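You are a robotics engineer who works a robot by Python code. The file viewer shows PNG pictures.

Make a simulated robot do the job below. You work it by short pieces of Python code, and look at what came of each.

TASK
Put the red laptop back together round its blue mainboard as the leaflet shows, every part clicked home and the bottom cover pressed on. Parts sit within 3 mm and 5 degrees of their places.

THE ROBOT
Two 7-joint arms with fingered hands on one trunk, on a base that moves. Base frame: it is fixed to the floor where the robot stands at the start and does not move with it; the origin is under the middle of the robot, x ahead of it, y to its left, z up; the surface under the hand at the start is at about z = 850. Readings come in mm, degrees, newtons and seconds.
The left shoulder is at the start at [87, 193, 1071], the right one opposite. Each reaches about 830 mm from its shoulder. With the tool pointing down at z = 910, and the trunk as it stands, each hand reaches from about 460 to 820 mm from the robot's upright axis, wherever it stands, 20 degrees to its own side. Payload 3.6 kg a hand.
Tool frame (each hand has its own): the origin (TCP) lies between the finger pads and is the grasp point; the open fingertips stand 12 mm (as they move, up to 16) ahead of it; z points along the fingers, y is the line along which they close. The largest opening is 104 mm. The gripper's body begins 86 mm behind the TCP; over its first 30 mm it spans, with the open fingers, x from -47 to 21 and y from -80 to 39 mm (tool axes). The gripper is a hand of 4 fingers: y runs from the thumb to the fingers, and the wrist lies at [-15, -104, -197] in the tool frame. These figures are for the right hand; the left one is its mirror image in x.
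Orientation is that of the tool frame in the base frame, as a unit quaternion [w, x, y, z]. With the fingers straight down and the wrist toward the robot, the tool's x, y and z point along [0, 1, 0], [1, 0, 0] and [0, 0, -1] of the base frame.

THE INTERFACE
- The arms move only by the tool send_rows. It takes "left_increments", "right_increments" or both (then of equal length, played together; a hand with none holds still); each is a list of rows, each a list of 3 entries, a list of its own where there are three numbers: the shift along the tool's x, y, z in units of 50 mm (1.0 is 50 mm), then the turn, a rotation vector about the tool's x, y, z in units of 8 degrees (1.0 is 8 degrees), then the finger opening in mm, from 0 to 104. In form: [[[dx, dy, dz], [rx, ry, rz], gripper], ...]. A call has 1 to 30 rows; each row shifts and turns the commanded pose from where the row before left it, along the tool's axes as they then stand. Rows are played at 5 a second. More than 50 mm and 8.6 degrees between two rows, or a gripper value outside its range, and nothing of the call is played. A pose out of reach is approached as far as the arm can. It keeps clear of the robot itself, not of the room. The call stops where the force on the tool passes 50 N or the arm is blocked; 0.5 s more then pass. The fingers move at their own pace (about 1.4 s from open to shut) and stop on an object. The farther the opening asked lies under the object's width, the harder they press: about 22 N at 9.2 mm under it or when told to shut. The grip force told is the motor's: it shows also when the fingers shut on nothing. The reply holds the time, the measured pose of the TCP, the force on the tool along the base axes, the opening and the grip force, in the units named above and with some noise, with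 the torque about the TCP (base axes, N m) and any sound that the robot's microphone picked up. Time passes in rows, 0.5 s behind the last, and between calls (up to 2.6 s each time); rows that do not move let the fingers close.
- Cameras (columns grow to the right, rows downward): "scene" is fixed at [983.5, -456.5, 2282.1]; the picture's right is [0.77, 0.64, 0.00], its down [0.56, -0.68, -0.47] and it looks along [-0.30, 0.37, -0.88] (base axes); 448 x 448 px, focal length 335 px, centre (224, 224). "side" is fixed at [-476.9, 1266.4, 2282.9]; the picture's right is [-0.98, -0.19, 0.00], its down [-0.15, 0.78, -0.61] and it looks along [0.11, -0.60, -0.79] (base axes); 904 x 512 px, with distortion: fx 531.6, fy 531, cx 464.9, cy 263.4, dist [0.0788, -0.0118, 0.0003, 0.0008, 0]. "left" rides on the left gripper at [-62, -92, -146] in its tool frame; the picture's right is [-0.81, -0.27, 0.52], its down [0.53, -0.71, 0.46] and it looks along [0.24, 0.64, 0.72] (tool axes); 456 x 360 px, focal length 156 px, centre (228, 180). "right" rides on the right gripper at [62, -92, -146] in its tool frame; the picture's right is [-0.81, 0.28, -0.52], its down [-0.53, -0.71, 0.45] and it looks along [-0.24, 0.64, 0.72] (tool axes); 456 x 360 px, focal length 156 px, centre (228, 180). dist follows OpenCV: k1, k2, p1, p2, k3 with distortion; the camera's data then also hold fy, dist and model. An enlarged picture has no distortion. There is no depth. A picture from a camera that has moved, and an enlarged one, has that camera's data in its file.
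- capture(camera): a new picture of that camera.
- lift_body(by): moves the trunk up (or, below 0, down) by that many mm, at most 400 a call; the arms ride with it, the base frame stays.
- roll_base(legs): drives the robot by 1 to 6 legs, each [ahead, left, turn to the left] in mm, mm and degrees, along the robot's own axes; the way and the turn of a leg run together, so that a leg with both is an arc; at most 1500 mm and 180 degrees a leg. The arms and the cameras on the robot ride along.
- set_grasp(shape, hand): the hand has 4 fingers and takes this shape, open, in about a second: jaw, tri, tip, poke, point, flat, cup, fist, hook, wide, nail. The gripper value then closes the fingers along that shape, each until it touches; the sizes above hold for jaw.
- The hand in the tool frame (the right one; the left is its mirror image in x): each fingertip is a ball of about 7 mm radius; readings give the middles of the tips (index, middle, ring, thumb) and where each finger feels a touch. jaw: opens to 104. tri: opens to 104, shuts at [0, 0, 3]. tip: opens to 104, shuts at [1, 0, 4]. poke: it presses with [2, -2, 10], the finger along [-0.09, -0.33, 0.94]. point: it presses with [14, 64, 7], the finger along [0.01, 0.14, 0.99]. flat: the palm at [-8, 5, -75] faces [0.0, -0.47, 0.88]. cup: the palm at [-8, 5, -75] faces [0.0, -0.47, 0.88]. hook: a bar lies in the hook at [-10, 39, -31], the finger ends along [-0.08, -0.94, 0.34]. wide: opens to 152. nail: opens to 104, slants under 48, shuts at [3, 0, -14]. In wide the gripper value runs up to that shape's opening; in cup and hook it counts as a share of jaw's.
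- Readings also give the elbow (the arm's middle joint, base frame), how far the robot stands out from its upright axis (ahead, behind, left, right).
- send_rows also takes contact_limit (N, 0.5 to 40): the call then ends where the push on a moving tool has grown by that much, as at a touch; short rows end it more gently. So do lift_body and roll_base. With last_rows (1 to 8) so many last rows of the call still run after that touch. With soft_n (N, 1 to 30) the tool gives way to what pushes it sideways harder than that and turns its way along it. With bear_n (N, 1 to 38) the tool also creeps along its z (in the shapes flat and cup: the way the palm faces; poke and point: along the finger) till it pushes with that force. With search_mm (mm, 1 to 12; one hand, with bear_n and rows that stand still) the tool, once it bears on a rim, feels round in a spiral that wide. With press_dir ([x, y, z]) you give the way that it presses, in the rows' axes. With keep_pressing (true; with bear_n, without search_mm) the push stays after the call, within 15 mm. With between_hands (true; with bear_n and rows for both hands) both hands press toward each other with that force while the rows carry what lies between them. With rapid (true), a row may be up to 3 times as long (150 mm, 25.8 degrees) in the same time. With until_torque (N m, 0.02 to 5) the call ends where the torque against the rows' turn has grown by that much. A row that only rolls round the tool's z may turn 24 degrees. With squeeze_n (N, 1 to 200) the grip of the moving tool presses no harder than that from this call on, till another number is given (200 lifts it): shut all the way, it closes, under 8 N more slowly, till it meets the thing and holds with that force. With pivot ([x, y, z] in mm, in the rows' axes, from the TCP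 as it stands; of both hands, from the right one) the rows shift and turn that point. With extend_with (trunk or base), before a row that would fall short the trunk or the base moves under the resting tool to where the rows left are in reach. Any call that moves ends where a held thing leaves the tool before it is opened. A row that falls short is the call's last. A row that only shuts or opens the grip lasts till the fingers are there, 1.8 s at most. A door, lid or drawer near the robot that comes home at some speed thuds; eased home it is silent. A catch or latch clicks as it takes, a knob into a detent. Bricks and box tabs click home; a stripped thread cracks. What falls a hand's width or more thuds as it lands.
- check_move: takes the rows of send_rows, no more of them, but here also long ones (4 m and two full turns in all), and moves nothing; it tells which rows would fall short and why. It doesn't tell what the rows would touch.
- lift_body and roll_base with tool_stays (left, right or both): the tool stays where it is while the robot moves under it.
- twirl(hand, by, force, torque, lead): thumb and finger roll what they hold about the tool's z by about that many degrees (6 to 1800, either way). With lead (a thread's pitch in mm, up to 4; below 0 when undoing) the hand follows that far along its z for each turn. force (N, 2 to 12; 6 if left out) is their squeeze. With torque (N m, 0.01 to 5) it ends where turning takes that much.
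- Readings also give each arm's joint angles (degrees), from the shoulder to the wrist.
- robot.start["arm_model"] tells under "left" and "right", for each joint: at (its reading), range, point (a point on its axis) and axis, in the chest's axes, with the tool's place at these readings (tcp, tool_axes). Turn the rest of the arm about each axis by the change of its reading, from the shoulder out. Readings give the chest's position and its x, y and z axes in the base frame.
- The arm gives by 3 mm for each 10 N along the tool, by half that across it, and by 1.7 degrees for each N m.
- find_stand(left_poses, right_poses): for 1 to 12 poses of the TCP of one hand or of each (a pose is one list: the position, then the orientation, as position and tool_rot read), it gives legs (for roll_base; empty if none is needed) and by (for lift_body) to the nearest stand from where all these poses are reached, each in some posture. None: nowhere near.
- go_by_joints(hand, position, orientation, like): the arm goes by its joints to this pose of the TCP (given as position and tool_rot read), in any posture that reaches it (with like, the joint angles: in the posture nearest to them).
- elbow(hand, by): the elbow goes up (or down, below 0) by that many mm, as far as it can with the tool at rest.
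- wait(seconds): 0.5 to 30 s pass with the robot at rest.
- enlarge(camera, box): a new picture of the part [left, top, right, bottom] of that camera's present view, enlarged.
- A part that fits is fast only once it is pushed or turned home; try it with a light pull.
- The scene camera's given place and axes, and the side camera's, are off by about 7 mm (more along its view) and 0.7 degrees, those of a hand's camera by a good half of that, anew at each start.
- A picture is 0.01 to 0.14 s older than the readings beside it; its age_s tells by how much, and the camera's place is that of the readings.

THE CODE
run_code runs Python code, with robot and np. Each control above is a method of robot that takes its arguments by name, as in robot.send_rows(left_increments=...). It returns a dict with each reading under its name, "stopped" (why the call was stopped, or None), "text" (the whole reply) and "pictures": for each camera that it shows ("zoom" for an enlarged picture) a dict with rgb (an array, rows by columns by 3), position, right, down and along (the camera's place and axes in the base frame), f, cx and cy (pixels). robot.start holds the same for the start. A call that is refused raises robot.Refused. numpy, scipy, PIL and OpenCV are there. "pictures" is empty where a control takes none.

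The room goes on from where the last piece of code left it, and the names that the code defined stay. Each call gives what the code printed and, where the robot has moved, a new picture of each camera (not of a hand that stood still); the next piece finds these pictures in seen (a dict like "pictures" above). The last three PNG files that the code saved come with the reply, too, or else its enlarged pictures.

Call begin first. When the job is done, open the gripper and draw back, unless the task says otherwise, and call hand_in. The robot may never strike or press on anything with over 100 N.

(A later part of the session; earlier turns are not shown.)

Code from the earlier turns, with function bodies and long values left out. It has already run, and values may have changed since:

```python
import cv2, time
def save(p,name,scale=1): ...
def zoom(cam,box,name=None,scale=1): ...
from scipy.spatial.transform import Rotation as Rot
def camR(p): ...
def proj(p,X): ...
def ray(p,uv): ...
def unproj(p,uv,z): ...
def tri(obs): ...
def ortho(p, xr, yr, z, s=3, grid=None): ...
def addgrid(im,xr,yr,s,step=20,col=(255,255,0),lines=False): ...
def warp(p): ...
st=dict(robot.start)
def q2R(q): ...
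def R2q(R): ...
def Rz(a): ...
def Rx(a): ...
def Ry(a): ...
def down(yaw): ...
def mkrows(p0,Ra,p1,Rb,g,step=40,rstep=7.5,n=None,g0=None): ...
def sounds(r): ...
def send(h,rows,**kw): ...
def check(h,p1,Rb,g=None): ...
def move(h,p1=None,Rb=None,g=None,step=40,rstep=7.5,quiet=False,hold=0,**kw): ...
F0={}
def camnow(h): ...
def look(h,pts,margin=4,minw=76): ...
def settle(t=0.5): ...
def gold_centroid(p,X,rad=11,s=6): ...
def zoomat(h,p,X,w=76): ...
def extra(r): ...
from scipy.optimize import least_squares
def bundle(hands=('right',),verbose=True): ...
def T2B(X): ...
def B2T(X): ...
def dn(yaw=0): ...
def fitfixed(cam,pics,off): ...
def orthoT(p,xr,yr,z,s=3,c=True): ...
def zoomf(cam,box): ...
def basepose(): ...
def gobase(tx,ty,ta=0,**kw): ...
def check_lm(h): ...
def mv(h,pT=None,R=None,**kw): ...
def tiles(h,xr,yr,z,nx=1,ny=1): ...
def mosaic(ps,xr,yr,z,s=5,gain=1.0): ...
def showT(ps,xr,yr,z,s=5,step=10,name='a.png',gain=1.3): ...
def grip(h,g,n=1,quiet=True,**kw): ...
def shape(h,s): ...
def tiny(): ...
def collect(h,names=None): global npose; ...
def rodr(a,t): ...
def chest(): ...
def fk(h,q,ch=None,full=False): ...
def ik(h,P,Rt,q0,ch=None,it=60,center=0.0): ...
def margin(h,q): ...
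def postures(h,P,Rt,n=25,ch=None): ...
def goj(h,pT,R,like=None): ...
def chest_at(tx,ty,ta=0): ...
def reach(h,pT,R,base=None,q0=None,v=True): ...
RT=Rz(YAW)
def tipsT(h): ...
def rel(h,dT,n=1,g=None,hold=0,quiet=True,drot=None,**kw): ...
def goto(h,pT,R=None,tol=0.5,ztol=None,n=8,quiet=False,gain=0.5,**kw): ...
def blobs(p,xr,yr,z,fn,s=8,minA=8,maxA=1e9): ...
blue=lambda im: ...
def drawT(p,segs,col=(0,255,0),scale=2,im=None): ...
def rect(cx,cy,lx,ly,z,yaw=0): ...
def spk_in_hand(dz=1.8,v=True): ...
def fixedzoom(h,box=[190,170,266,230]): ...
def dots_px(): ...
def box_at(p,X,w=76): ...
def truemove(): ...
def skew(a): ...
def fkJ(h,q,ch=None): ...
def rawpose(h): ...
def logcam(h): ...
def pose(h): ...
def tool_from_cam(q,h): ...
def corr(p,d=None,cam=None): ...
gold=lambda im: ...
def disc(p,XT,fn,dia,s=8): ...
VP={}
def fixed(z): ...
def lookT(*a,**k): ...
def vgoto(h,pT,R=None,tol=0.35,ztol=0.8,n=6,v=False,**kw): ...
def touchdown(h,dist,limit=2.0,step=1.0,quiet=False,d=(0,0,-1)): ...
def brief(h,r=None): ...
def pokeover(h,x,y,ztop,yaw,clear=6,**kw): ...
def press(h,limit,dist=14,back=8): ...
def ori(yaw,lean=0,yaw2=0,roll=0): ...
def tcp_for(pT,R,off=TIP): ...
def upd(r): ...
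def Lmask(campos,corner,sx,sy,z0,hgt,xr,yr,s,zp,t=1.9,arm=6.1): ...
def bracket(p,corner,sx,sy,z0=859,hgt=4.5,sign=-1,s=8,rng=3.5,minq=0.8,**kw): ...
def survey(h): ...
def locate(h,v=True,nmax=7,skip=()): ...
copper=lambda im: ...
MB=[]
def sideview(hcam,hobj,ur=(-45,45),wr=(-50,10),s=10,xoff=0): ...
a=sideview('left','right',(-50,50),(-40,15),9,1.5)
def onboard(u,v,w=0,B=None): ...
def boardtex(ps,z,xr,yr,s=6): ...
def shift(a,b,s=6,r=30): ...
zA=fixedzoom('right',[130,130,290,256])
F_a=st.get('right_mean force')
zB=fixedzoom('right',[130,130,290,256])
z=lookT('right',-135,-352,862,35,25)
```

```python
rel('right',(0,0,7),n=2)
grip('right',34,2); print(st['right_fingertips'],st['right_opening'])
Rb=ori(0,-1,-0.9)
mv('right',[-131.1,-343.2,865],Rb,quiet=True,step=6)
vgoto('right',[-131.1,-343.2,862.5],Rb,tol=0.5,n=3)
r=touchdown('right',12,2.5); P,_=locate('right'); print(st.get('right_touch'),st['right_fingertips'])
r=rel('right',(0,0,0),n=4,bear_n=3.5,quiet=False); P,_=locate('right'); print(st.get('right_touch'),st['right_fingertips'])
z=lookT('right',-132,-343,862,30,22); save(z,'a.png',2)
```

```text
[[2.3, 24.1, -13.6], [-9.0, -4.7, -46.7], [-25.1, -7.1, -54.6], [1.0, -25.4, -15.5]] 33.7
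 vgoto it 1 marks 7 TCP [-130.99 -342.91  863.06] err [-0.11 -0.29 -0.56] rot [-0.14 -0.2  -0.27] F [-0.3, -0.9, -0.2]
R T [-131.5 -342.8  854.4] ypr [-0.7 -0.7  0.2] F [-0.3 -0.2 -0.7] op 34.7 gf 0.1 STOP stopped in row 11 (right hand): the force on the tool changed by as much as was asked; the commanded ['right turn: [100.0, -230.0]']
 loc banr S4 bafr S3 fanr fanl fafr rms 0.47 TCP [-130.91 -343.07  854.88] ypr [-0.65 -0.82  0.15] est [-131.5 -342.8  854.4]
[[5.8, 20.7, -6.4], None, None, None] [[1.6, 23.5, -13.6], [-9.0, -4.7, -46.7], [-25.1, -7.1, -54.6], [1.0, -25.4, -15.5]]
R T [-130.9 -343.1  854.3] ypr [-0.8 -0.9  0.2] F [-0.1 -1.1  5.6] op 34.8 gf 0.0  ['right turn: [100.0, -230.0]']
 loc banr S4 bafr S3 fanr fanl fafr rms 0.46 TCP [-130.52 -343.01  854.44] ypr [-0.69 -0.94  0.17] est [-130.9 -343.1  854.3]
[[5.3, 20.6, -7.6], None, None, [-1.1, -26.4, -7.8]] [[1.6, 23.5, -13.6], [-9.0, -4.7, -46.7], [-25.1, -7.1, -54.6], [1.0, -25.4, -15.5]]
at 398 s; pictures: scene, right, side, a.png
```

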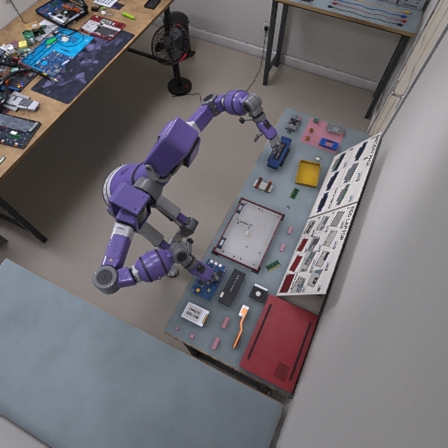

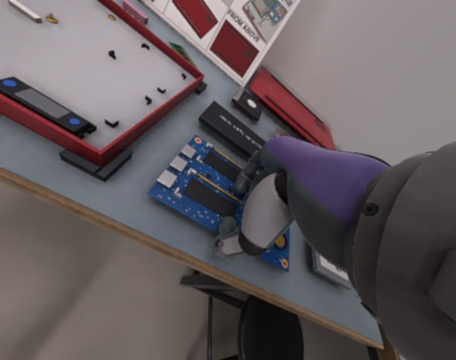

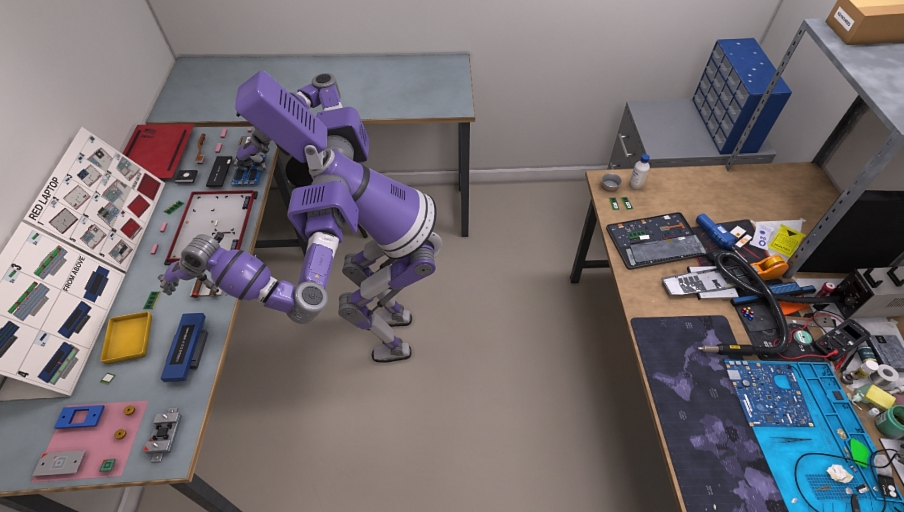

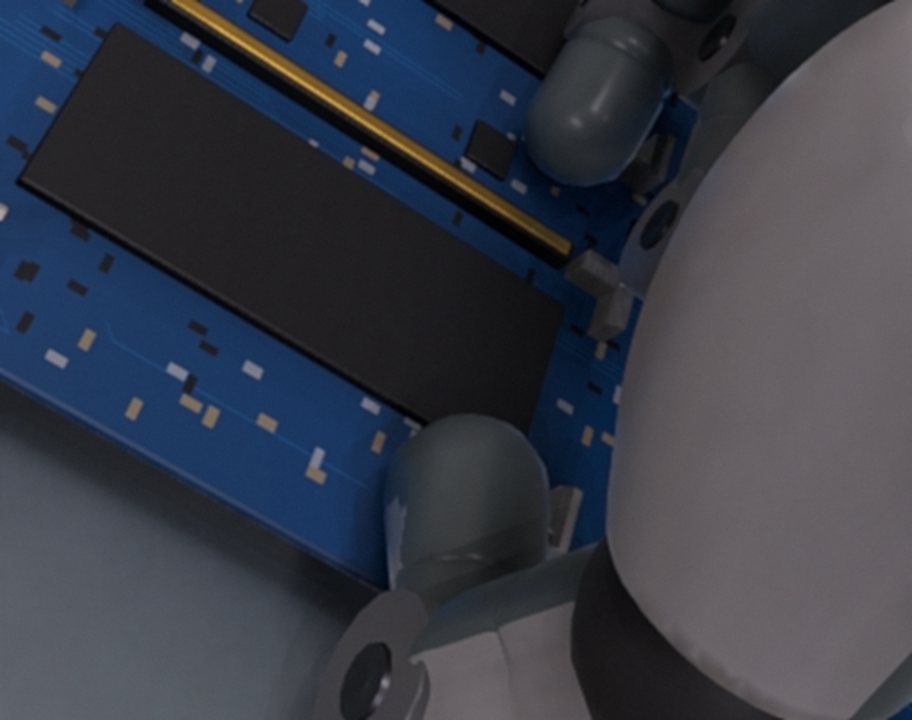

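```python
r=grip('right',0,4,quiet=False,squeeze_n=8,bear_n=3); P,_=locate('right'); print(st.get('right_touch'),st['right_fingertips'])
zA=fixedzoom('right',[130,130,310,272])
r=rel('right',(0,0,6),n=4,hold=2,quiet=False); settle(2.0); P,_=locate('right'); print(st.get('right_touch'),st['right_fingertips'],st.get('right_mean force'),st['right_opening'])
zB=fixedzoom('right',[130,130,310,272])
save(np.hstack([zA['rgb'],zB['rgb']]),'a.png',1.8)
```

```text
R T [-132.  -342.7  854.5] ypr [-0.6 -0.7  0.1] F [-1.1 -0.4  3.8] op 24.4 gf 7.6  ['right turn: [100.0, -230.0]']
 loc banr S4 bafr S3 fanr fanl fafr rms 0.5 TCP [-131.27 -342.73  854.86] ypr [-0.61 -0.77  0.14] est [-132.  -342.7  854.5]
[[-1.2, 13.7, -8.7], None, None, [-0.8, -17.0, -7.2]] [[1.6, 18.6, -13.9], [-8.2, -2.9, -50.4], [-25.1, -6.0, -58.9], [2.3, -21.9, -15.1]]
R T [-131.1 -342.3  858.8] ypr [-0.7 -0.7  0.2] F [ 0.5  0.2 -0.8] op 24.0 gf 8.4  ['right turn: [110.0, -230.0]']
 loc banr S4 bafr S3 fanr fanl fafr rms 0.48 TCP [-130.56 -342.65  858.24] ypr [-0.66 -0.81  0.13] est [-130.9 -342.3  858.8]
[[-1.4, 14.1, -8.5], None, None, [-2.0, -15.5, -7.4]] [[1.6, 18.6, -13.9], [-7.8, -1.9, -57.9], [-25.1, -4.6, -65.6], [2.3, -21.1, -14.1]] [0.14, -0.06, -1.0] 24.0
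at 403 s; pictures: scene, right, side, a.png
```

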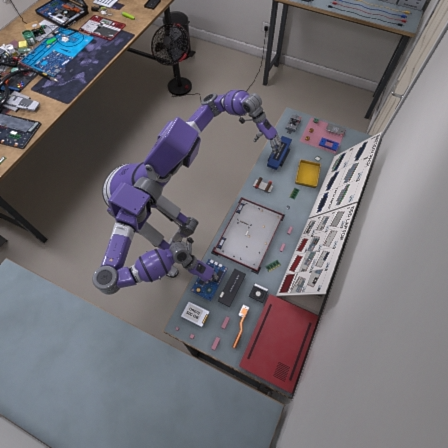

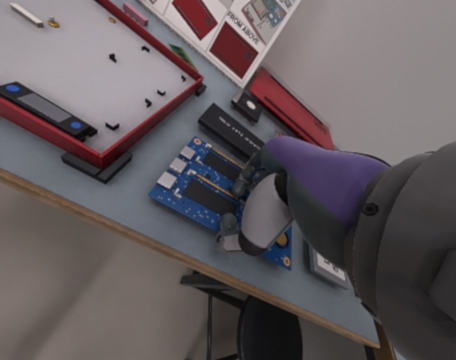

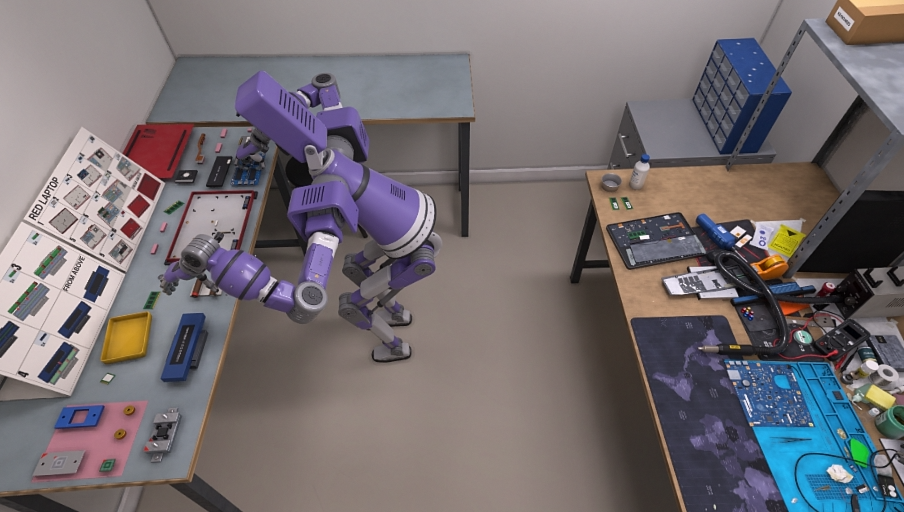

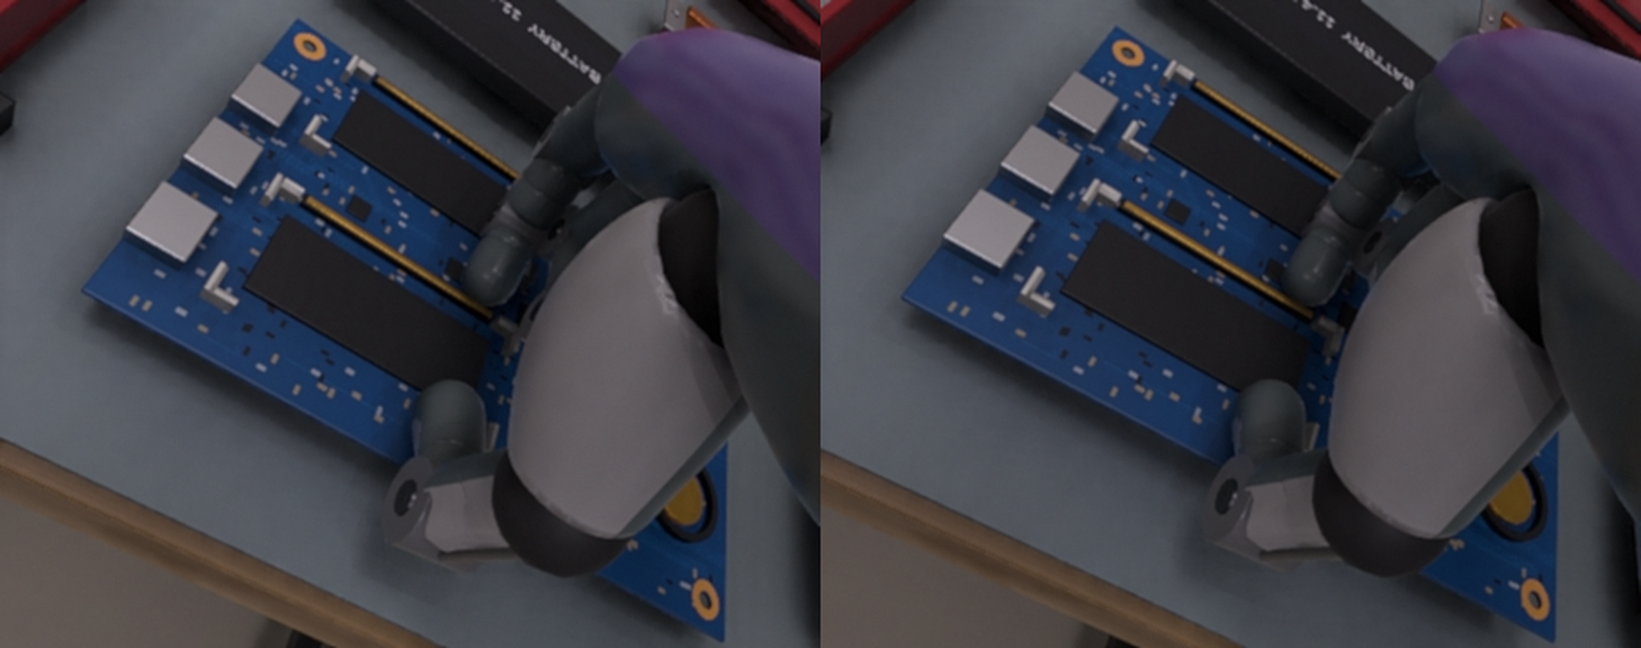

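```python
def ringpx():
    out=[]
    for box in([170,120,246,180],[250,225,326,285]):
        z=fixedzoom('right',box); im=cv2.GaussianBlur(z['rgb'].astype(np.float32),(0,0),1)
        m=copper(im).astype(np.uint8); cs,_=cv2.findContours(m,cv2.RETR_EXTERNAL,cv2.CHAIN_APPROX_NONE); best=None
        for c in cs:
            A=cv2.contourArea(c)
            if 250<A<2500 and len(c)>20:
                e=cv2.fitEllipse(c)
                if min(e[1])/max(e[1])>0.45 and abs(np.pi*e[1][0]*e[1][1]/4/A-1)<0.12: best=(z,np.array(e[0])+0.5)
        out.append(best)
    return out
def showrings():
    o=ringpx(); print(st['time'],[None if a is None else np.round(a[1],1).tolist() for a in o],st['right_opening'],st.get('right_mean force')); return o
showrings()
rel('right',(0,0,6),n=4,hold=2); showrings()
for i in range(3): settle(2.0); o=showrings()
zB=fixedzoom('right',[130,130,310,272]); save(zB,'a.png',1.5)
```

```text
402.8 [[165.1, 129.6], [191.4, 88.3]] 24.0 [0.14, -0.06, -1.0]
404.1 [[164.1, 131.7], [194.1, 86.7]] 24.0 [0.16, -0.32, -0.94]
406.1 [[164.1, 131.6], [194.1, 86.7]] 24.0 [-0.12, 0.2, -1.12]
408.1 [[164.1, 131.6], [194.1, 86.7]] 24.0 [0.12, -0.13, -0.97]
410.1 [[149.8, 146.6], [201.7, 77.8]] 22.9 [0.05, -0.07, -1.07]
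at 410 s; pictures: scene, right, side, a.png
```

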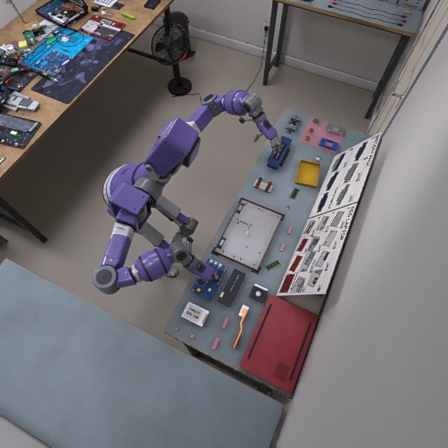

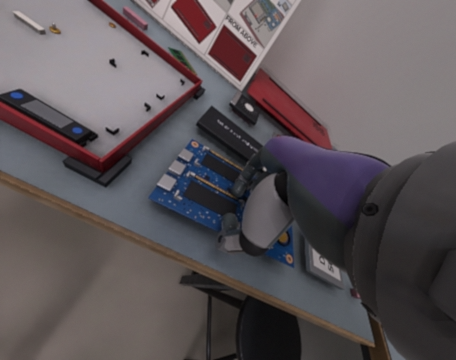

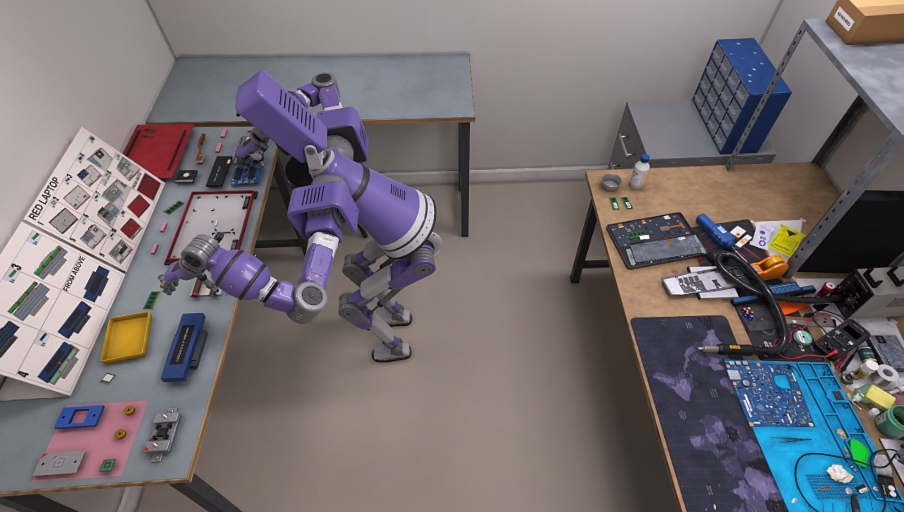

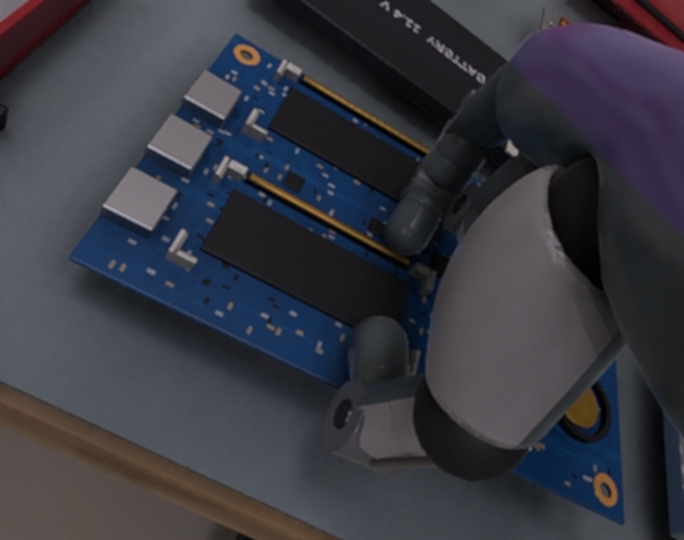

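```python
print(st.get('right_touch'),st['right_fingertips'],st['right_moment'])
r=touchdown('right',14,2.5); P,_=locate('right'); print(st.get('right_touch'))
grip('right',34,2,quiet=False); rel('right',(0,0,30),n=4)
for nm,p in [('scene',F0['cB']),('side',F0['sB'])]+[('v0_%d'%i,MB[0][i]) for i in range(4)]+[('v1_%d'%i,MB[1][i]) for i in range(4)]:
    print(nm,[None if (a:=disc(p,X,copper,9.0)) is None else np.round(a[:2],2).tolist() for X in([-69.5,-273,861.6],[-157.5,-427,861.6])])
mv('right',[-60,-400,940],dn(10),hold=1,quiet=True); locate('right')
t=tiles('right',(-170,-55),(-445,-260),862,2,2); MB.append(t)
showT(t,(-170,-55),(-445,-260),861.6,7)
for p in t: print([None if (a:=disc(p,X,copper,9.0)) is None else np.round(a[:2],2).tolist() for X in([-69.5,-273,861.6],[-157.5,-427,861.6])])
```

```text
[[-1.5, 13.8, -6.3], None, None, [-2.8, -16.1, -6.8]] [[1.7, 19.7, -13.4], [-7.8, -1.8, -59.4], [-25.1, -3.7, -66.3], [1.4, -21.4, -15.2]] [-0.04, 0.04, -0.03]
R T [-131.  -343.4  856.3] ypr [-0.7 -0.8  0.2] F [0.  0.1 0.3] op 23.7 gf 7.9 STOP stopped in row 13 (right hand): the force on the tool changed by as much as was asked; the commanded ['right turn: [100.0, -230.0]']
 loc banr S4 bafr S3 fanr fanl fafr rms 0.48 TCP [-131.02 -343.2   854.94] ypr [-0.66 -0.9   0.21] est [-131.  -343.4  856.3]
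[[-0.6, 14.7, -8.0], None, None, [-2.2, -15.4, -7.0]]
R T [-131.  -343.1  856.5] ypr [-0.6 -0.8  0.1] F [0.2 0.8 0.1] op 33.0 gf 0.1  ['right turn: [100.0, -230.0]']
scene [[-70.09, -272.47], [-157.35, -425.64]]
side [[-70.91, -271.52], [-158.55, -424.32]]
v0_0 [None, [-158.14, -426.5]]
v0_1 [None, None]
v0_2 [None, None]
v0_3 [[-71.2, -274.25], None]
v1_0 [None, [-158.41, -427.34]]
v1_1 [[-71.13, -274.61], None]
v1_2 [None, None]
v1_3 [[-71.06, -274.52], None]
 loc banr bafr fanr fafr fanl fafl E rms 0.35 TCP [ -60.19 -400.53  941.1 ] ypr [ 9.98 -0.14 -0.18] est [ -60.6 -400.8  941.5]
[None, [-158.0, -425.35]]
[None, None]
[None, None]
[[-70.86, -272.51], None]
at 417 s; pictures: scene, right, side, a.png
```

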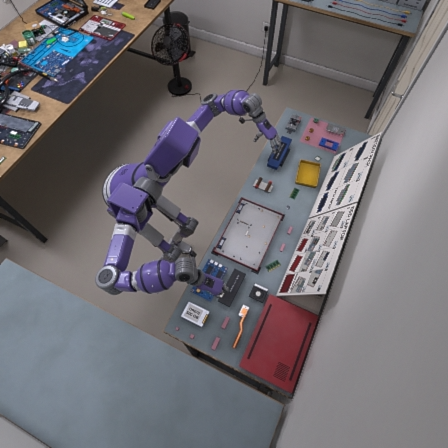

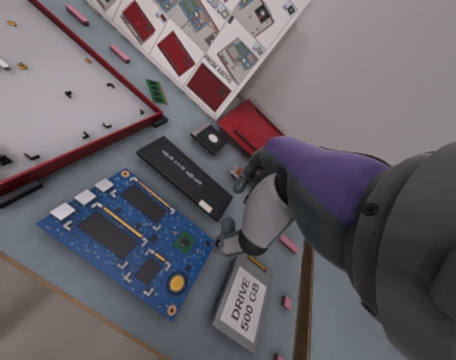

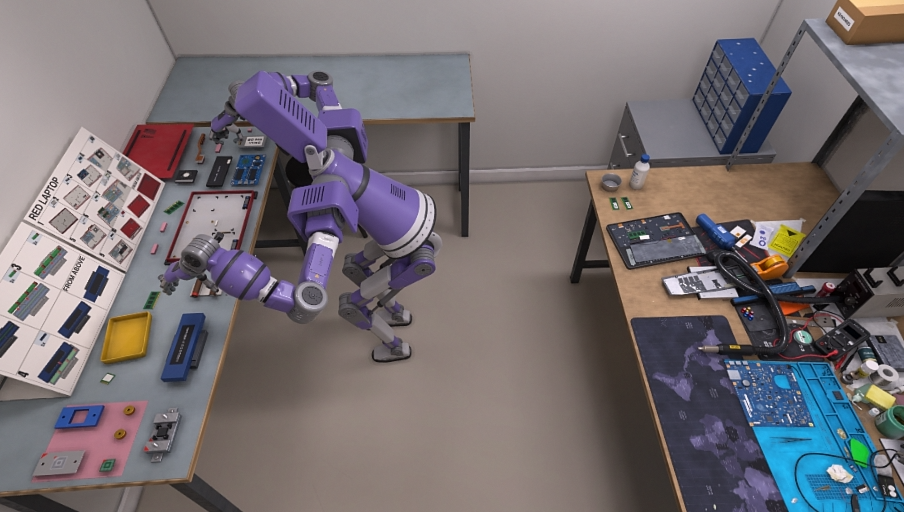

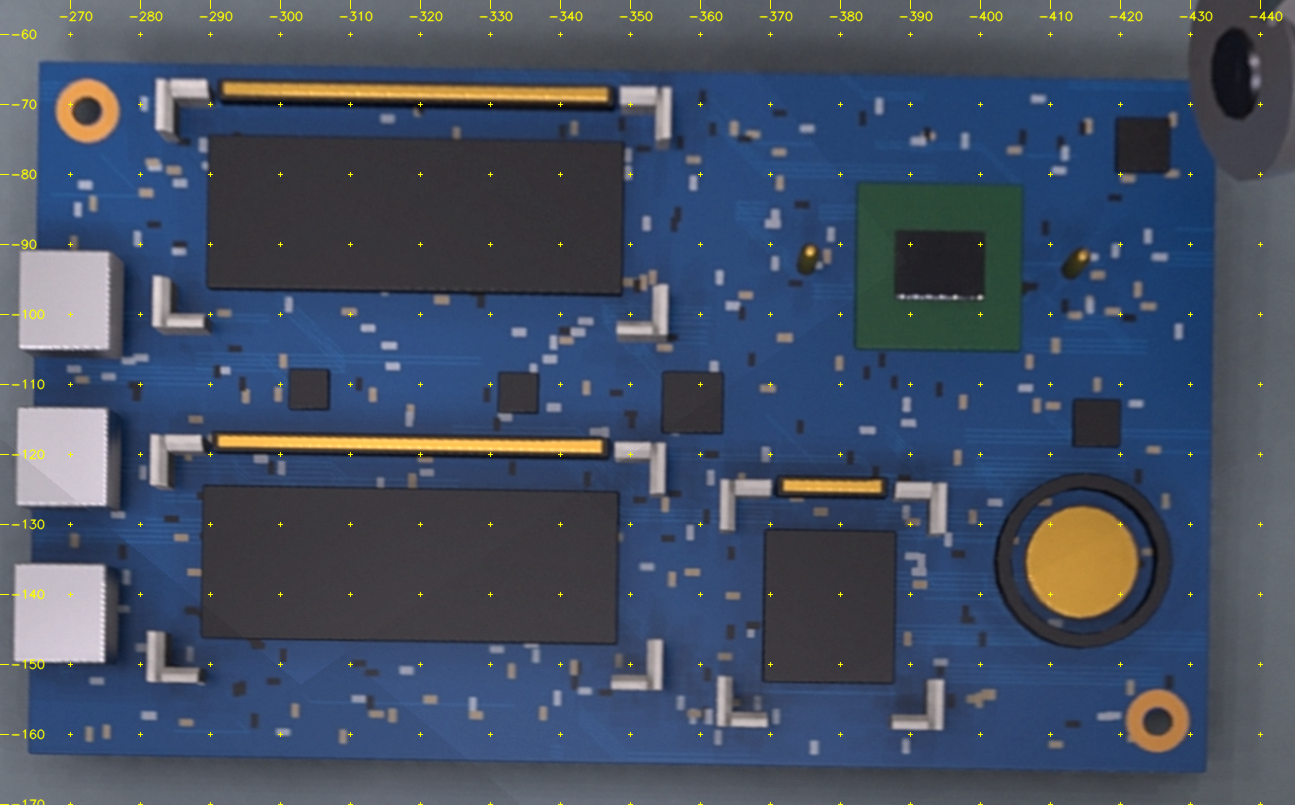

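```python
ims=[]
for tcp,X in [([49,-140,905],(-43,-78)),([120,14,930],(43,78))]:
    mv('right',[tcp[0]-40,tcp[1],960],dn(0),quiet=True); mv('right',tcp,dn(0),hold=1,quiet=True); locate('right')
    z=lookT('right',X[0],X[1],861,8); print(B2T(corr(z)['position']))
    ims.append(showT(z,(X[0]-10,X[0]+10),(X[1]-10,X[1]+10),860.4,24,2,name=None))
mv('right',[0,-140,930],dn(0),quiet=True); mv('right',[-90,-200,900],dn(0),hold=1,quiet=True); locate('right')
z=lookT('right',-43,-78,861,8); print(B2T(corr(z)['position'])); ims.append(showT(z,(-51,-31),(-86,-66),860.4,24,2,name=None))
save(np.hstack(ims),'a.png')
```

```text
loc fafl fanl B E bafl C A rms 0.49 TCP [  49.28 -142.4   905.49] ypr [0.1  0.1  0.04] est [  49.6 -141.7  904.9]
[ -42.71  -80.89 1049.21]
 loc A C B fafl fafr rms 0.66 TCP [121.03  12.55 932.43] ypr [-0.5  -0.3  -0.24] est [121.1  13.  931.5]
[  28.68   75.72 1075.2 ]
 loc S4 S3 banr bafr fanr fanl E rms 0.39 TCP [ -89.72 -202.13  900.27] ypr [0.09 0.03 0.05] est [ -89.9 -202.8  900.5]
[-181.88 -140.64 1043.9 ]
at 425 s; pictures: scene, right, side, a.png
```

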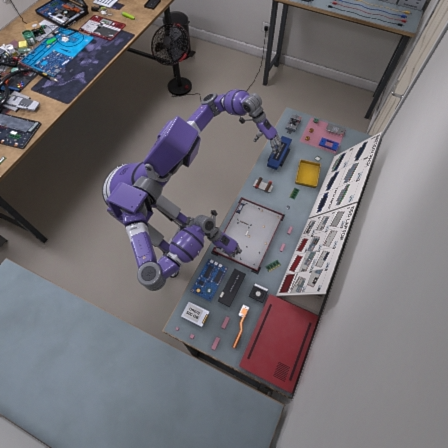

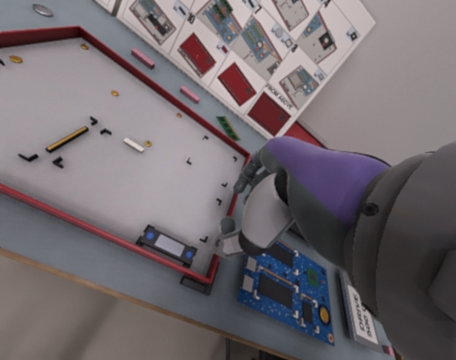

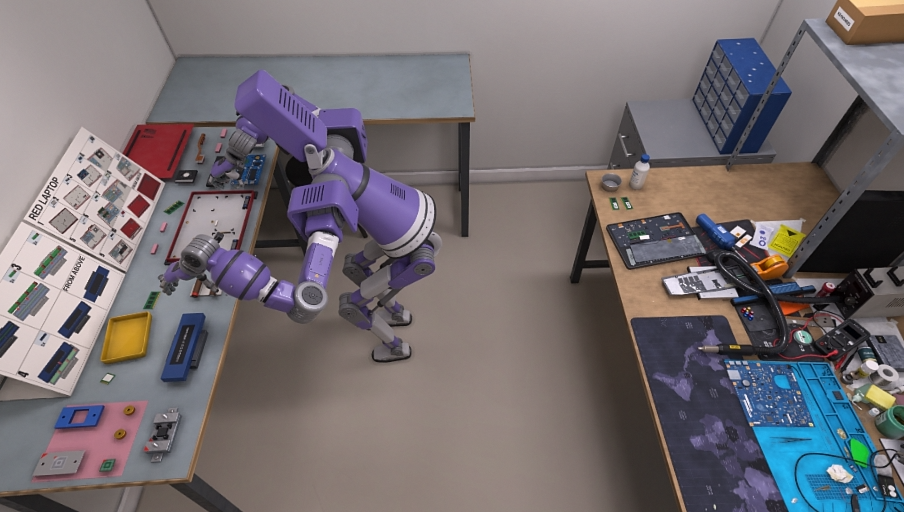

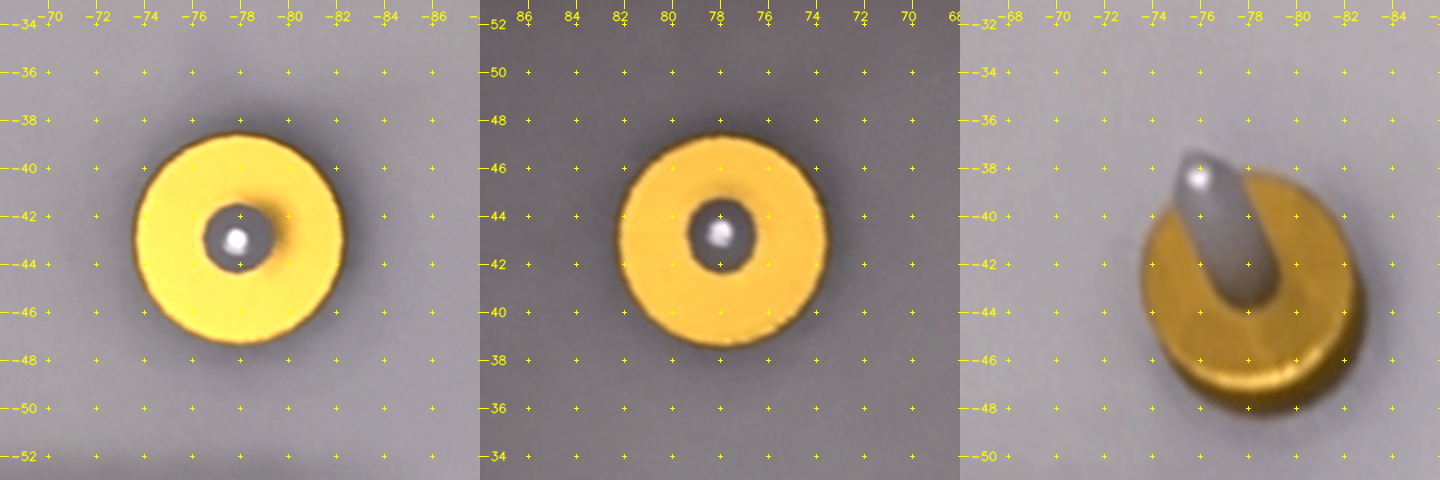

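```python
mv('right',[-130,-342,900],Rb,quiet=True,g=34)
mv('right',[-130.9,-341.5,865],Rb,quiet=True,step=12)
vgoto('right',[-130.9,-341.3,862.5],Rb,tol=0.5,n=3)
z=lookT('right',-125,-335,862,30,22); showT(z,(-160,-95),(-365,-305),861.6,10,5)
r=touchdown('right',12,2.5)
r=rel('right',(0,0,0),n=4,bear_n=3.5,quiet=False); P,_=locate('right'); print(st.get('right_touch'),st['right_fingertips'])
r=grip('right',0,4,quiet=False,squeeze_n=14,bear_n=4); print(st.get('right_touch'),st['right_fingertips'])
settle(3.0); P,_=locate('right'); print(st.get('right_touch'),st['right_fingertips'],st['right_finger_force']); o0=showrings(); Ppick,Rpick=VP['right']['P'].copy(),VP['right']['R'].copy()
r=rel('right',(0,0,9),n=6,hold=2,quiet=False); showrings()
for i in range(5): settle(2.0); o=showrings()
print(st.get('right_touch'))
```

```text
vgoto it 3 marks 7 TCP [-130.58 -341.86  862.84] err [-0.32  0.56 -0.34] rot [ 0.22 -0.08 -0.05] F [-0.8, -0.1, 0.2]
R T [-131.9 -342.   855.7] ypr [-0.9 -1.  -0.2] F [0.4 0.  0.9] op 33.7 gf 0.1 STOP stopped in row 9 (right hand): the force on the tool changed by as much as was asked; the commanded  ['right turn: [100.0, -230.0]']
R T [-131.2 -342.6  855.4] ypr [-1.  -1.1 -0.2] F [1.1 0.4 3.5] op 34.1 gf 0.0  ['right turn: [100.0, -230.0]']
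 loc banr S4 bafr S3 fanr fanl fafr rms 0.47 TCP [-130.51 -341.94  855.13] ypr [-0.93 -1.16 -0.15] est [-131.2 -342.6  855.4]
[[4.9, 20.7, -7.3], None, None, None] [[2.3, 24.3, -13.9], [-8.0, -4.1, -47.5], [-25.0, -6.3, -56.3], [2.1, -25.0, -15.3]]
R T [-132.2 -342.3  855.5] ypr [-0.9 -1.  -0.2] F [-1.8 -0.6  6.1] op 22.2 gf 13.3  ['right turn: [100.0, -230.0]']
[[-0.4, 13.5, -7.8], None, None, [-2.6, -17.3, -6.3]] [[3.2, 16.9, -12.9], [-8.5, -4.0, -50.9], [-25.4, -7.0, -59.1], [2.3, -21.9, -14.5]]
 loc banr S4 bafr S3 fanr fanl fafr rms 0.49 TCP [-131.64 -341.75  855.72] ypr [-0.84 -1.04 -0.21] est [-132.1 -342.7  855.5]
[[0.3, 12.8, -8.6], None, None, [-2.1, -17.7, -5.6]] [[3.2, 16.9, -12.9], [-8.3, -2.7, -58.2], [-24.6, -5.0, -64.9], [2.3, -21.9, -14.5]] 14.3
436.7 [[169.6, 128.9], [177.9, 100.9]] 22.3 [-1.72, -1.38, 5.92]
R T [-132.1 -343.6  861.7] ypr [-0.9 -0.8 -0.2] F [-0.8  0.2 -1.4] op 21.4 gf 14.1  ['right turn: [100.0, -230.0]']
438.4 [[175.1, 143.6], [217.2, 238.9]] 21.4 [0.26, -0.12, -1.01]
440.4 [[173.7, 144.0], [218.2, 237.3]] 21.4 [0.0, 0.03, -1.07]
442.4 [[136.5, 140.2], [198.6, 77.1]] 21.6 [-0.02, 0.18, -1.08]
444.4 [[154.6, 141.0], [196.1, 87.4]] 21.3 [-0.12, 0.13, -1.26]
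446.4 [[162.5, 142.7], [224.7, 224.7]] 21.3 [-0.01, -0.09, -1.14]
448.4 [[161.2, 143.4], [194.2, 91.5]] 21.3 [-0.08, -0.02, -1.15]
[[-1.8, 13.2, -6.8], None, None, [-2.9, -17.2, -5.7]]
at 448 s; pictures: scene, right, side, a.png
```

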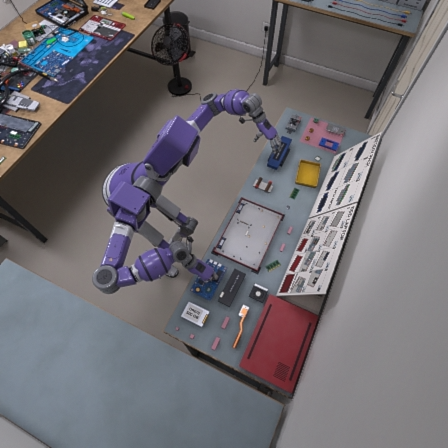

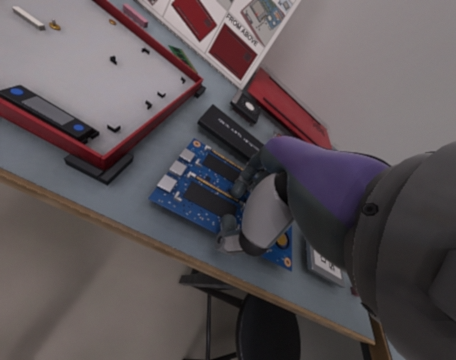

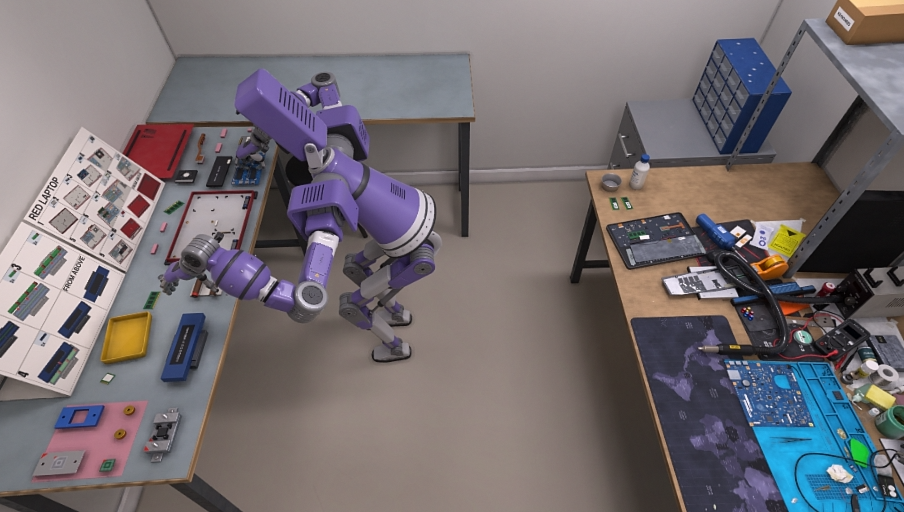

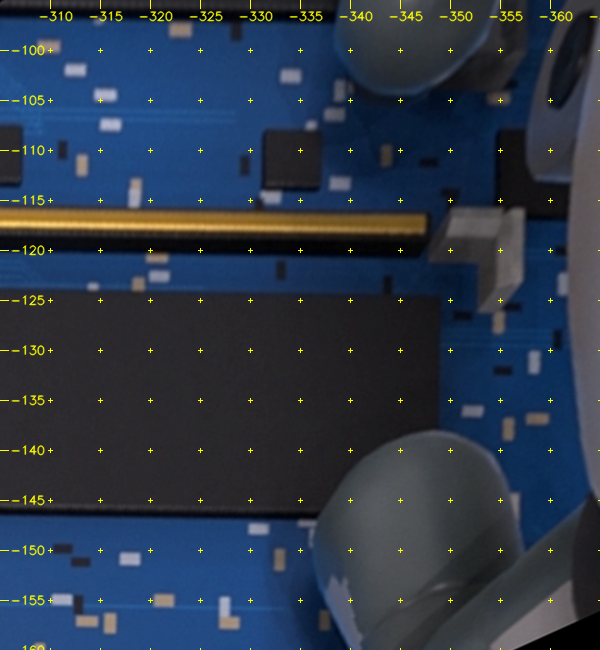

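```python
H1=np.array([-70.86,-272.51]);H2=np.array([-158.0,-425.35]); HB=np.array([42.55,77.15])
sc=np.linalg.norm(H1-H2)/np.linalg.norm(2*HB); ang=np.degrees(np.arctan2(*(H1-H2)[::-1])-np.arctan2(*HB[::-1])); cB0=(H1+H2)/2; print(sc,ang,cB0)
def planewarp(p,Pb,Rb_,ur,vr,s,w=0,scale=1):
    us=ur[1]-(np.arange(int(round((ur[1]-ur[0])*s)))+.5)/s; vs=vr[1]-(np.arange(int(round((vr[1]-vr[0])*s)))+.5)/s
    X=T2B(np.stack(np.broadcast_arrays(us[:,None]*scale,vs[None,:]*scale,float(w)),-1)@Rb_.T+Pb)
    uv=proj(corr(p),X).astype(np.float32)-.5
    return cv2.remap(p['rgb'],uv[...,0],uv[...,1],cv2.INTER_CUBIC),(uv[...,0]>2)&(uv[...,1]>2)&(uv[...,0]<p['rgb'].shape[1]-3)&(uv[...,1]<p['rgb'].shape[0]-3)
def planemosaic(ps,*a,**k):
    out=None
    for p in sorted(ps,key=lambda p:p['f']):
        o,m=planewarp(p,*a,**k)
        if out is None: out=o
        else: out[m]=o[m]
    return out
UR=(-56,56);VR=(-92,92);SS=5
REF=planemosaic(MB[4],np.array([*cB0,861.6]),Rz(ang),UR,VR,SS,scale=sc)
def feat(im):
    g=np.log(im[...,0].astype(np.float32)+im[...,1]+12); return cv2.GaussianBlur(g,(0,0),1.6)-cv2.GaussianBlur(g,(0,0),7)
REFF=feat(REF)
PATCH=[(42.5,77,6),(-42.5,-77,6),(29,78,5),(-43,72,5),(-42,50,6),(-42,35,6),(-42,18,6),(7,55,5),(7,32,6),(9,25,5),(38,-18,7),(40,-35,6),(42,-50,6),(27,-15,6),(20,-73,6),(3,-28,5),(3,-42,5),(3,-76,5),(-43,-55,5),(-24,-8,4)]
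def board_pose(ps,Pb,Rb_,rng=6,it=3,v=False,minq=0.72):
    Pb=np.array(Pb,float)
    for k in range(it):
        obs=[]; r_=rng if k==0 else 2.5
        for p in ps:
            im,m=planewarp(p,Pb,Rb_,(UR[0]-8,UR[1]+8),(VR[0]-8,VR[1]+8),SS); F=feat(im)
            for u,v_,hw in PATCH:
                i=int((UR[1]-u)*SS);j=int((VR[1]-v_)*SS);h=hw*SS;r=int(r_*SS);o=8*SS
                if not m[i+o,j+o]: continue
                T_=REFF[i-h:i+h,j-h:j+h]; S_=F[i+o-h-r:i+o+h+r,j+o-h-r:j+o+h+r]
                res=cv2.matchTemplate(S_,T_,cv2.TM_CCOEFF_NORMED); a,b=np.unravel_index(res.argmax(),res.shape)
                if res[a,b]<minq-(0.1 if k==0 else 0) or a in(0,2*r) or b in(0,2*r): continue
                da=0.5*(res[a-1,b]-res[a+1,b])/(res[a-1,b]-2*res[a,b]+res[a+1,b]); db=0.5*(res[a,b-1]-res[a,b+1])/(res[a,b-1]-2*res[a,b]+res[a,b+1])
                X=np.array([u-(a+da-r)/SS,v_-(b+db-r)/SS,0])@Rb_.T+Pb; cp=B2T(corr(p)['position']); d=X-cp
                obs.append((np.array([u,v_,0.]),cp,d/np.linalg.norm(d)))
        if len(obs)<4: print('few patches',len(obs)); return Pb,Rb_,len(obs)
        def res_(x):
            R=Rot.from_rotvec(x[3:],degrees=True).as_matrix()@Rb_
            return np.concatenate([np.cross(R@a+Pb+x[:3]-cp,d)/0.1 for a,cp,d in obs]+[x[:3]/5,x[3:]/5])
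        s=least_squares(res_,np.zeros(6),loss='cauchy',f_scale=2); Pb=Pb+s.x[:3]; Rb_=Rot.from_rotvec(s.x[3:],degrees=True).as_matrix()@Rb_
    if v: print('  board',np.round(Pb,2),'ypr',np.round(Rot.from_matrix(Rb_).as_euler('ZYX',degrees=True),2),'n',len(obs),'med',round(float(np.median(abs(s.fun[:-6]))),2),'holes',np.round(Rb_@[*HB,0]+Pb,1),np.round(Rb_@[*-HB,0]+Pb,1))
    return Pb,Rb_,len(obs)
def boardpics(h='right'):
    return [fixed(fixedzoom(h,[145,130,255,217])),fixed(fixedzoom(h,[230,200,306,275]))]
INH=None
def track(loc=True,v=True):
    global INH
    if loc: P,Rt=locate('right',v=False); ps=boardpics()
    else:
        ps=boardpics(); p_,Rt=tool_from_cam(corr(ps[0]),'right'); P=B2T(p_)
    Rt=RT.T@Rt
    if INH is None: Pb,Rb_=np.array([*cB0,861.6+6]),Rz(ang)
    else: Pb,Rb_=Rt@INH[0]+P,Rt@INH[1]
    Pb,Rb_,n=board_pose(ps,Pb,Rb_,v=v)
    if n>=4: INH=(Rt.T@(Pb-P),Rt.T@Rb_)
    return P,Pb,Rb_
P,Pb,Rb_=track(); print(INH[0])
grip('right',0,2,squeeze_n=7,quiet=False)
for i in range(6): settle(1.0); track(False); print(st['right_opening'],end='')
tiny()
```

```text
0.9984359227708898 -0.8113919216314592 [-114.43 -348.93]
  board [-116.64 -348.97  867.23] ypr [-0.17 -0.5  -3.35] n 8 med 0.1 holes [ -73.8 -272.1  863.1] [-159.5 -425.9  871.4]
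[-6.84 15.6  -4.86]
R T [-132.1 -343.6  861.6] ypr [-0.9 -0.8 -0.2] F [ 0.2 -0.4 -1.4] op 22.0 gf 7.2  ['right turn: [100.0, -230.0]']
  board [-116.01 -349.2   866.99] ypr [-1.57  2.04 -3.58] n 8 med 0.15 holes [ -71.6 -273.4  860.7] [-160.5 -425.   873.3]
22.9  board [-116.01 -349.21  866.99] ypr [-1.56  2.05 -3.57] n 8 med 0.16 holes [ -71.6 -273.4  860.7] [-160.5 -425.   873.3]
22.9  board [-116.01 -349.21  866.99] ypr [-1.56  2.04 -3.58] n 8 med 0.16 holes [ -71.6 -273.4  860.7] [-160.4 -425.   873.3]
22.9  board [-116.07 -349.18  867.04] ypr [-1.49  1.86 -3.7 ] n 8 med 0.14 holes [ -71.7 -273.3  860.7] [-160.4 -425.   873.4]
22.9  board [-116.48 -348.1   867.66] ypr [ 1.21 -0.54 -4.84] n 7 med 0.19 holes [ -75.5 -270.3  861.6] [-157.5 -425.9  873.8]
22.1  board [-116.48 -348.11  867.66] ypr [ 1.21 -0.55 -4.83] n 7 med 0.18 holes [ -75.5 -270.3  861.6] [-157.5 -425.9  873.8]
22.1
at 455 s; pictures: scene, side, t.png
```

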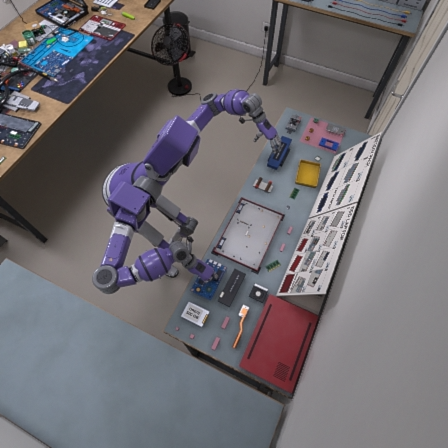

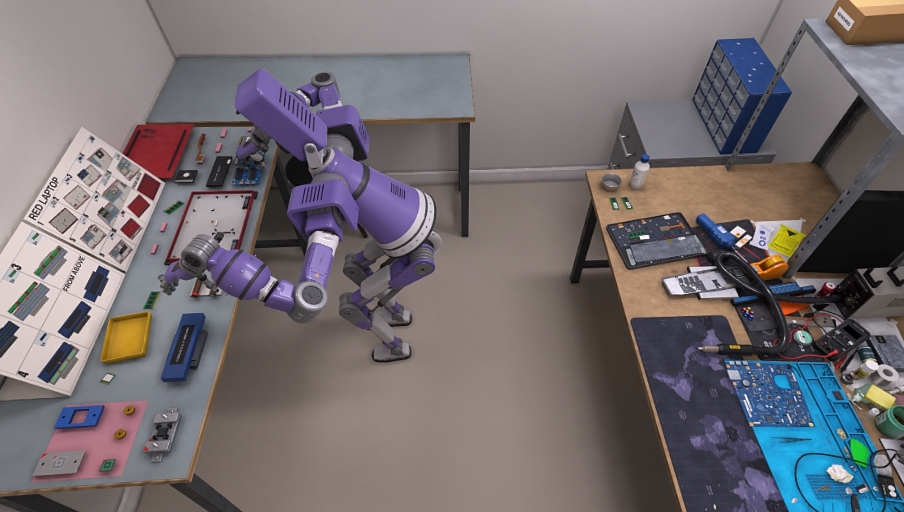

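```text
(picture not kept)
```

```python
def setdown_board():
    r=touchdown('right',14,2.5); r=rel('right',(0,0,0),n=3,bear_n=2.5)
    grip('right',34,2,quiet=False); rel('right',(0,0,9),n=3,hold=1)
    P,Rt=locate('right',v=False); return board_pose(boardpics(),np.array([*cB0,861.6]),Rz(ang),v=True)
Pb,Rb_,n=setdown_board()
def pick_board(Pb,Rb_,v,u,pitch,sq,op=34,lift=12):
    global INH,cB0,ang
    cB0=Pb[:2].copy(); ang=np.degrees(np.arctan2(Rb_[1,0],Rb_[0,0]))
    R=ori(0,pitch,ang); t=np.array([*cB0,0])+Rz(ang)@np.array([u+0.7,v-2.3,0]); t[2]=863
    grip('right',op,2)
    mv('right',t,R,quiet=True,step=8); vgoto('right',t,R,tol=0.5,n=3)
    r=touchdown('right',12,2.5)
    r=rel('right',(0,0,0),n=4,bear_n=3.5,quiet=False); print(st.get('right_touch'))
    r=grip('right',0,4,quiet=False,squeeze_n=sq,bear_n=3); print(st.get('right_touch'),st['right_fingertips'])
    P,Rt=locate('right'); Pb,Rb_,n=board_pose(boardpics(),Pb,Rb_,v=True); Rt=RT.T@Rt; INH=(Rt.T@(Pb-P),Rt.T@Rb_)
    r=rel('right',(0,0,lift),n=6,hold=2,quiet=False)
    for i in range(8): track(False); settle(1.5); print(st['right_opening'],end='')
    print(st.get('right_touch'),st['right_mean force'])
pick_board(Pb,Rb_,15.5,-17.6,-2,5); tiny()
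```

```text
R T [-131.7 -341.9  855.2] ypr [-0.9 -0.9 -0.2] F [-0.4 -0.1 -0.2] op 23.2 gf 7.6 STOP stopped in row 10 (right hand): the force on the tool changed by as much as was asked; the commanded ['right turn: [100.0, -230.0]']
R T [-131.7 -341.8  854.9] ypr [-0.9 -0.9 -0.3] F [0.5 0.1 1.1] op 34.4 gf 0.1  ['right turn: [100.0, -230.0]']
  board [-115.75 -347.82  861.25] ypr [ 0.33 -0.2  -0.1 ] n 7 med 0.13 holes [ -73.6 -270.4  861.3] [-157.8 -425.2  861.2]
 vgoto it 1 marks 7 TCP [-132.48 -334.91  862.96] err [-0.24  0.19  0.04] rot [0.21 0.07 0.24] F [0.2, -0.7, 0.2]
R T [-132.2 -335.3  855.4] ypr [ 0.1 -2.1 -0.2] F [0.2 0.7 0.9] op 33.8 gf 0.0 STOP stopped in row 11 (right hand): the force on the tool changed by as much as was asked; the commanded ['right turn: [100.0, -230.0]']
R T [-132.1 -335.3  854.9] ypr [-0.  -2.1 -0.2] F [ 0.6 -0.4  3.7] op 34.3 gf 0.0  ['right turn: [100.0, -230.0]']
[[4.3, 21.1, -6.8], None, None, [-1.7, -25.9, -7.3]]
R T [-132.7 -335.3  854.6] ypr [ 0.1 -2.  -0.2] F [-0.4 -0.6  3.2] op 25.2 gf 5.0  ['right turn: [100.0, -230.0]']
[[0.4, 15.2, -8.0], None, None, [-0.6, -15.5, -8.2]] [[2.9, 19.0, -13.8], [-8.3, -3.7, -53.2], [-24.3, -6.9, -60.0], [1.4, -20.2, -14.9]]
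 loc banr S4 bafr S3 fanr fanl fafr rms 0.5 TCP [-132.72 -334.95  854.8 ] ypr [ 0.14 -2.07 -0.14] est [-132.7 -335.3  854.6]
  board [-115.82 -347.84  860.95] ypr [ 0.3  -0.1   0.09] n 7 med 0.11 holes [ -73.7 -270.5  861.2] [-158.  -425.2  860.7]
R T [-133.3 -335.3  866.6] ypr [ 0.1 -2.  -0.2] F [ 0.4  0.4 -1.1] op 24.1 gf 5.2  ['right turn: [100.0, -230.0]']
  board [-117.55 -348.02  870.32] ypr [-1.35  0.28  1.18] n 7 med 0.09 holes [ -73.2 -271.9  871.7] [-161.9 -424.1  868.9]
24.1  board [-117.58 -348.    870.19] ypr [-1.34  0.3   1.19] n 7 med 0.09 holes [ -73.2 -271.9  871.6] [-161.9 -424.1  868.8]
23.7  board [-116.77 -347.61  870.11] ypr [2.2  0.22 1.17] n 6 med 0.12 holes [ -77.2 -268.9  871.5] [-156.3 -426.3  868.7]
23.6  board [-117.34 -347.67  870.04] ypr [ 0.19 -0.16  1.44] n 7 med 0.15 holes [ -75.1 -270.4  872.1] [-159.6 -424.9  868. ]
23.6  board [-117.34 -347.67  870.03] ypr [ 0.19 -0.17  1.45] n 7 med 0.14 holes [ -75.1 -270.4  872.1] [-159.6 -424.9  867.9]
23.6  board [-117.34 -347.67  870.04] ypr [ 0.19 -0.17  1.45] n 7 med 0.14 holes [ -75.  -270.4  872.1] [-159.6 -424.9  868. ]
23.6  board [-117.34 -347.67  870.03] ypr [ 0.18 -0.17  1.46] n 7 med 0.14 holes [ -75.  -270.4  872.1] [-159.6 -424.9  867.9]
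23.6  board [-117.35 -347.66  870.02] ypr [ 0.18 -0.17  1.47] n 7 med 0.14 holes [ -75.  -270.4  872.1] [-159.6 -424.9  867.9]
23.6[[-1.1, 14.8, -7.9], None, None, [-2.6, -15.7, -7.0]] [-0.04, 0.12, -0.96]
at 482 s; pictures: scene, right, side, t.png
```

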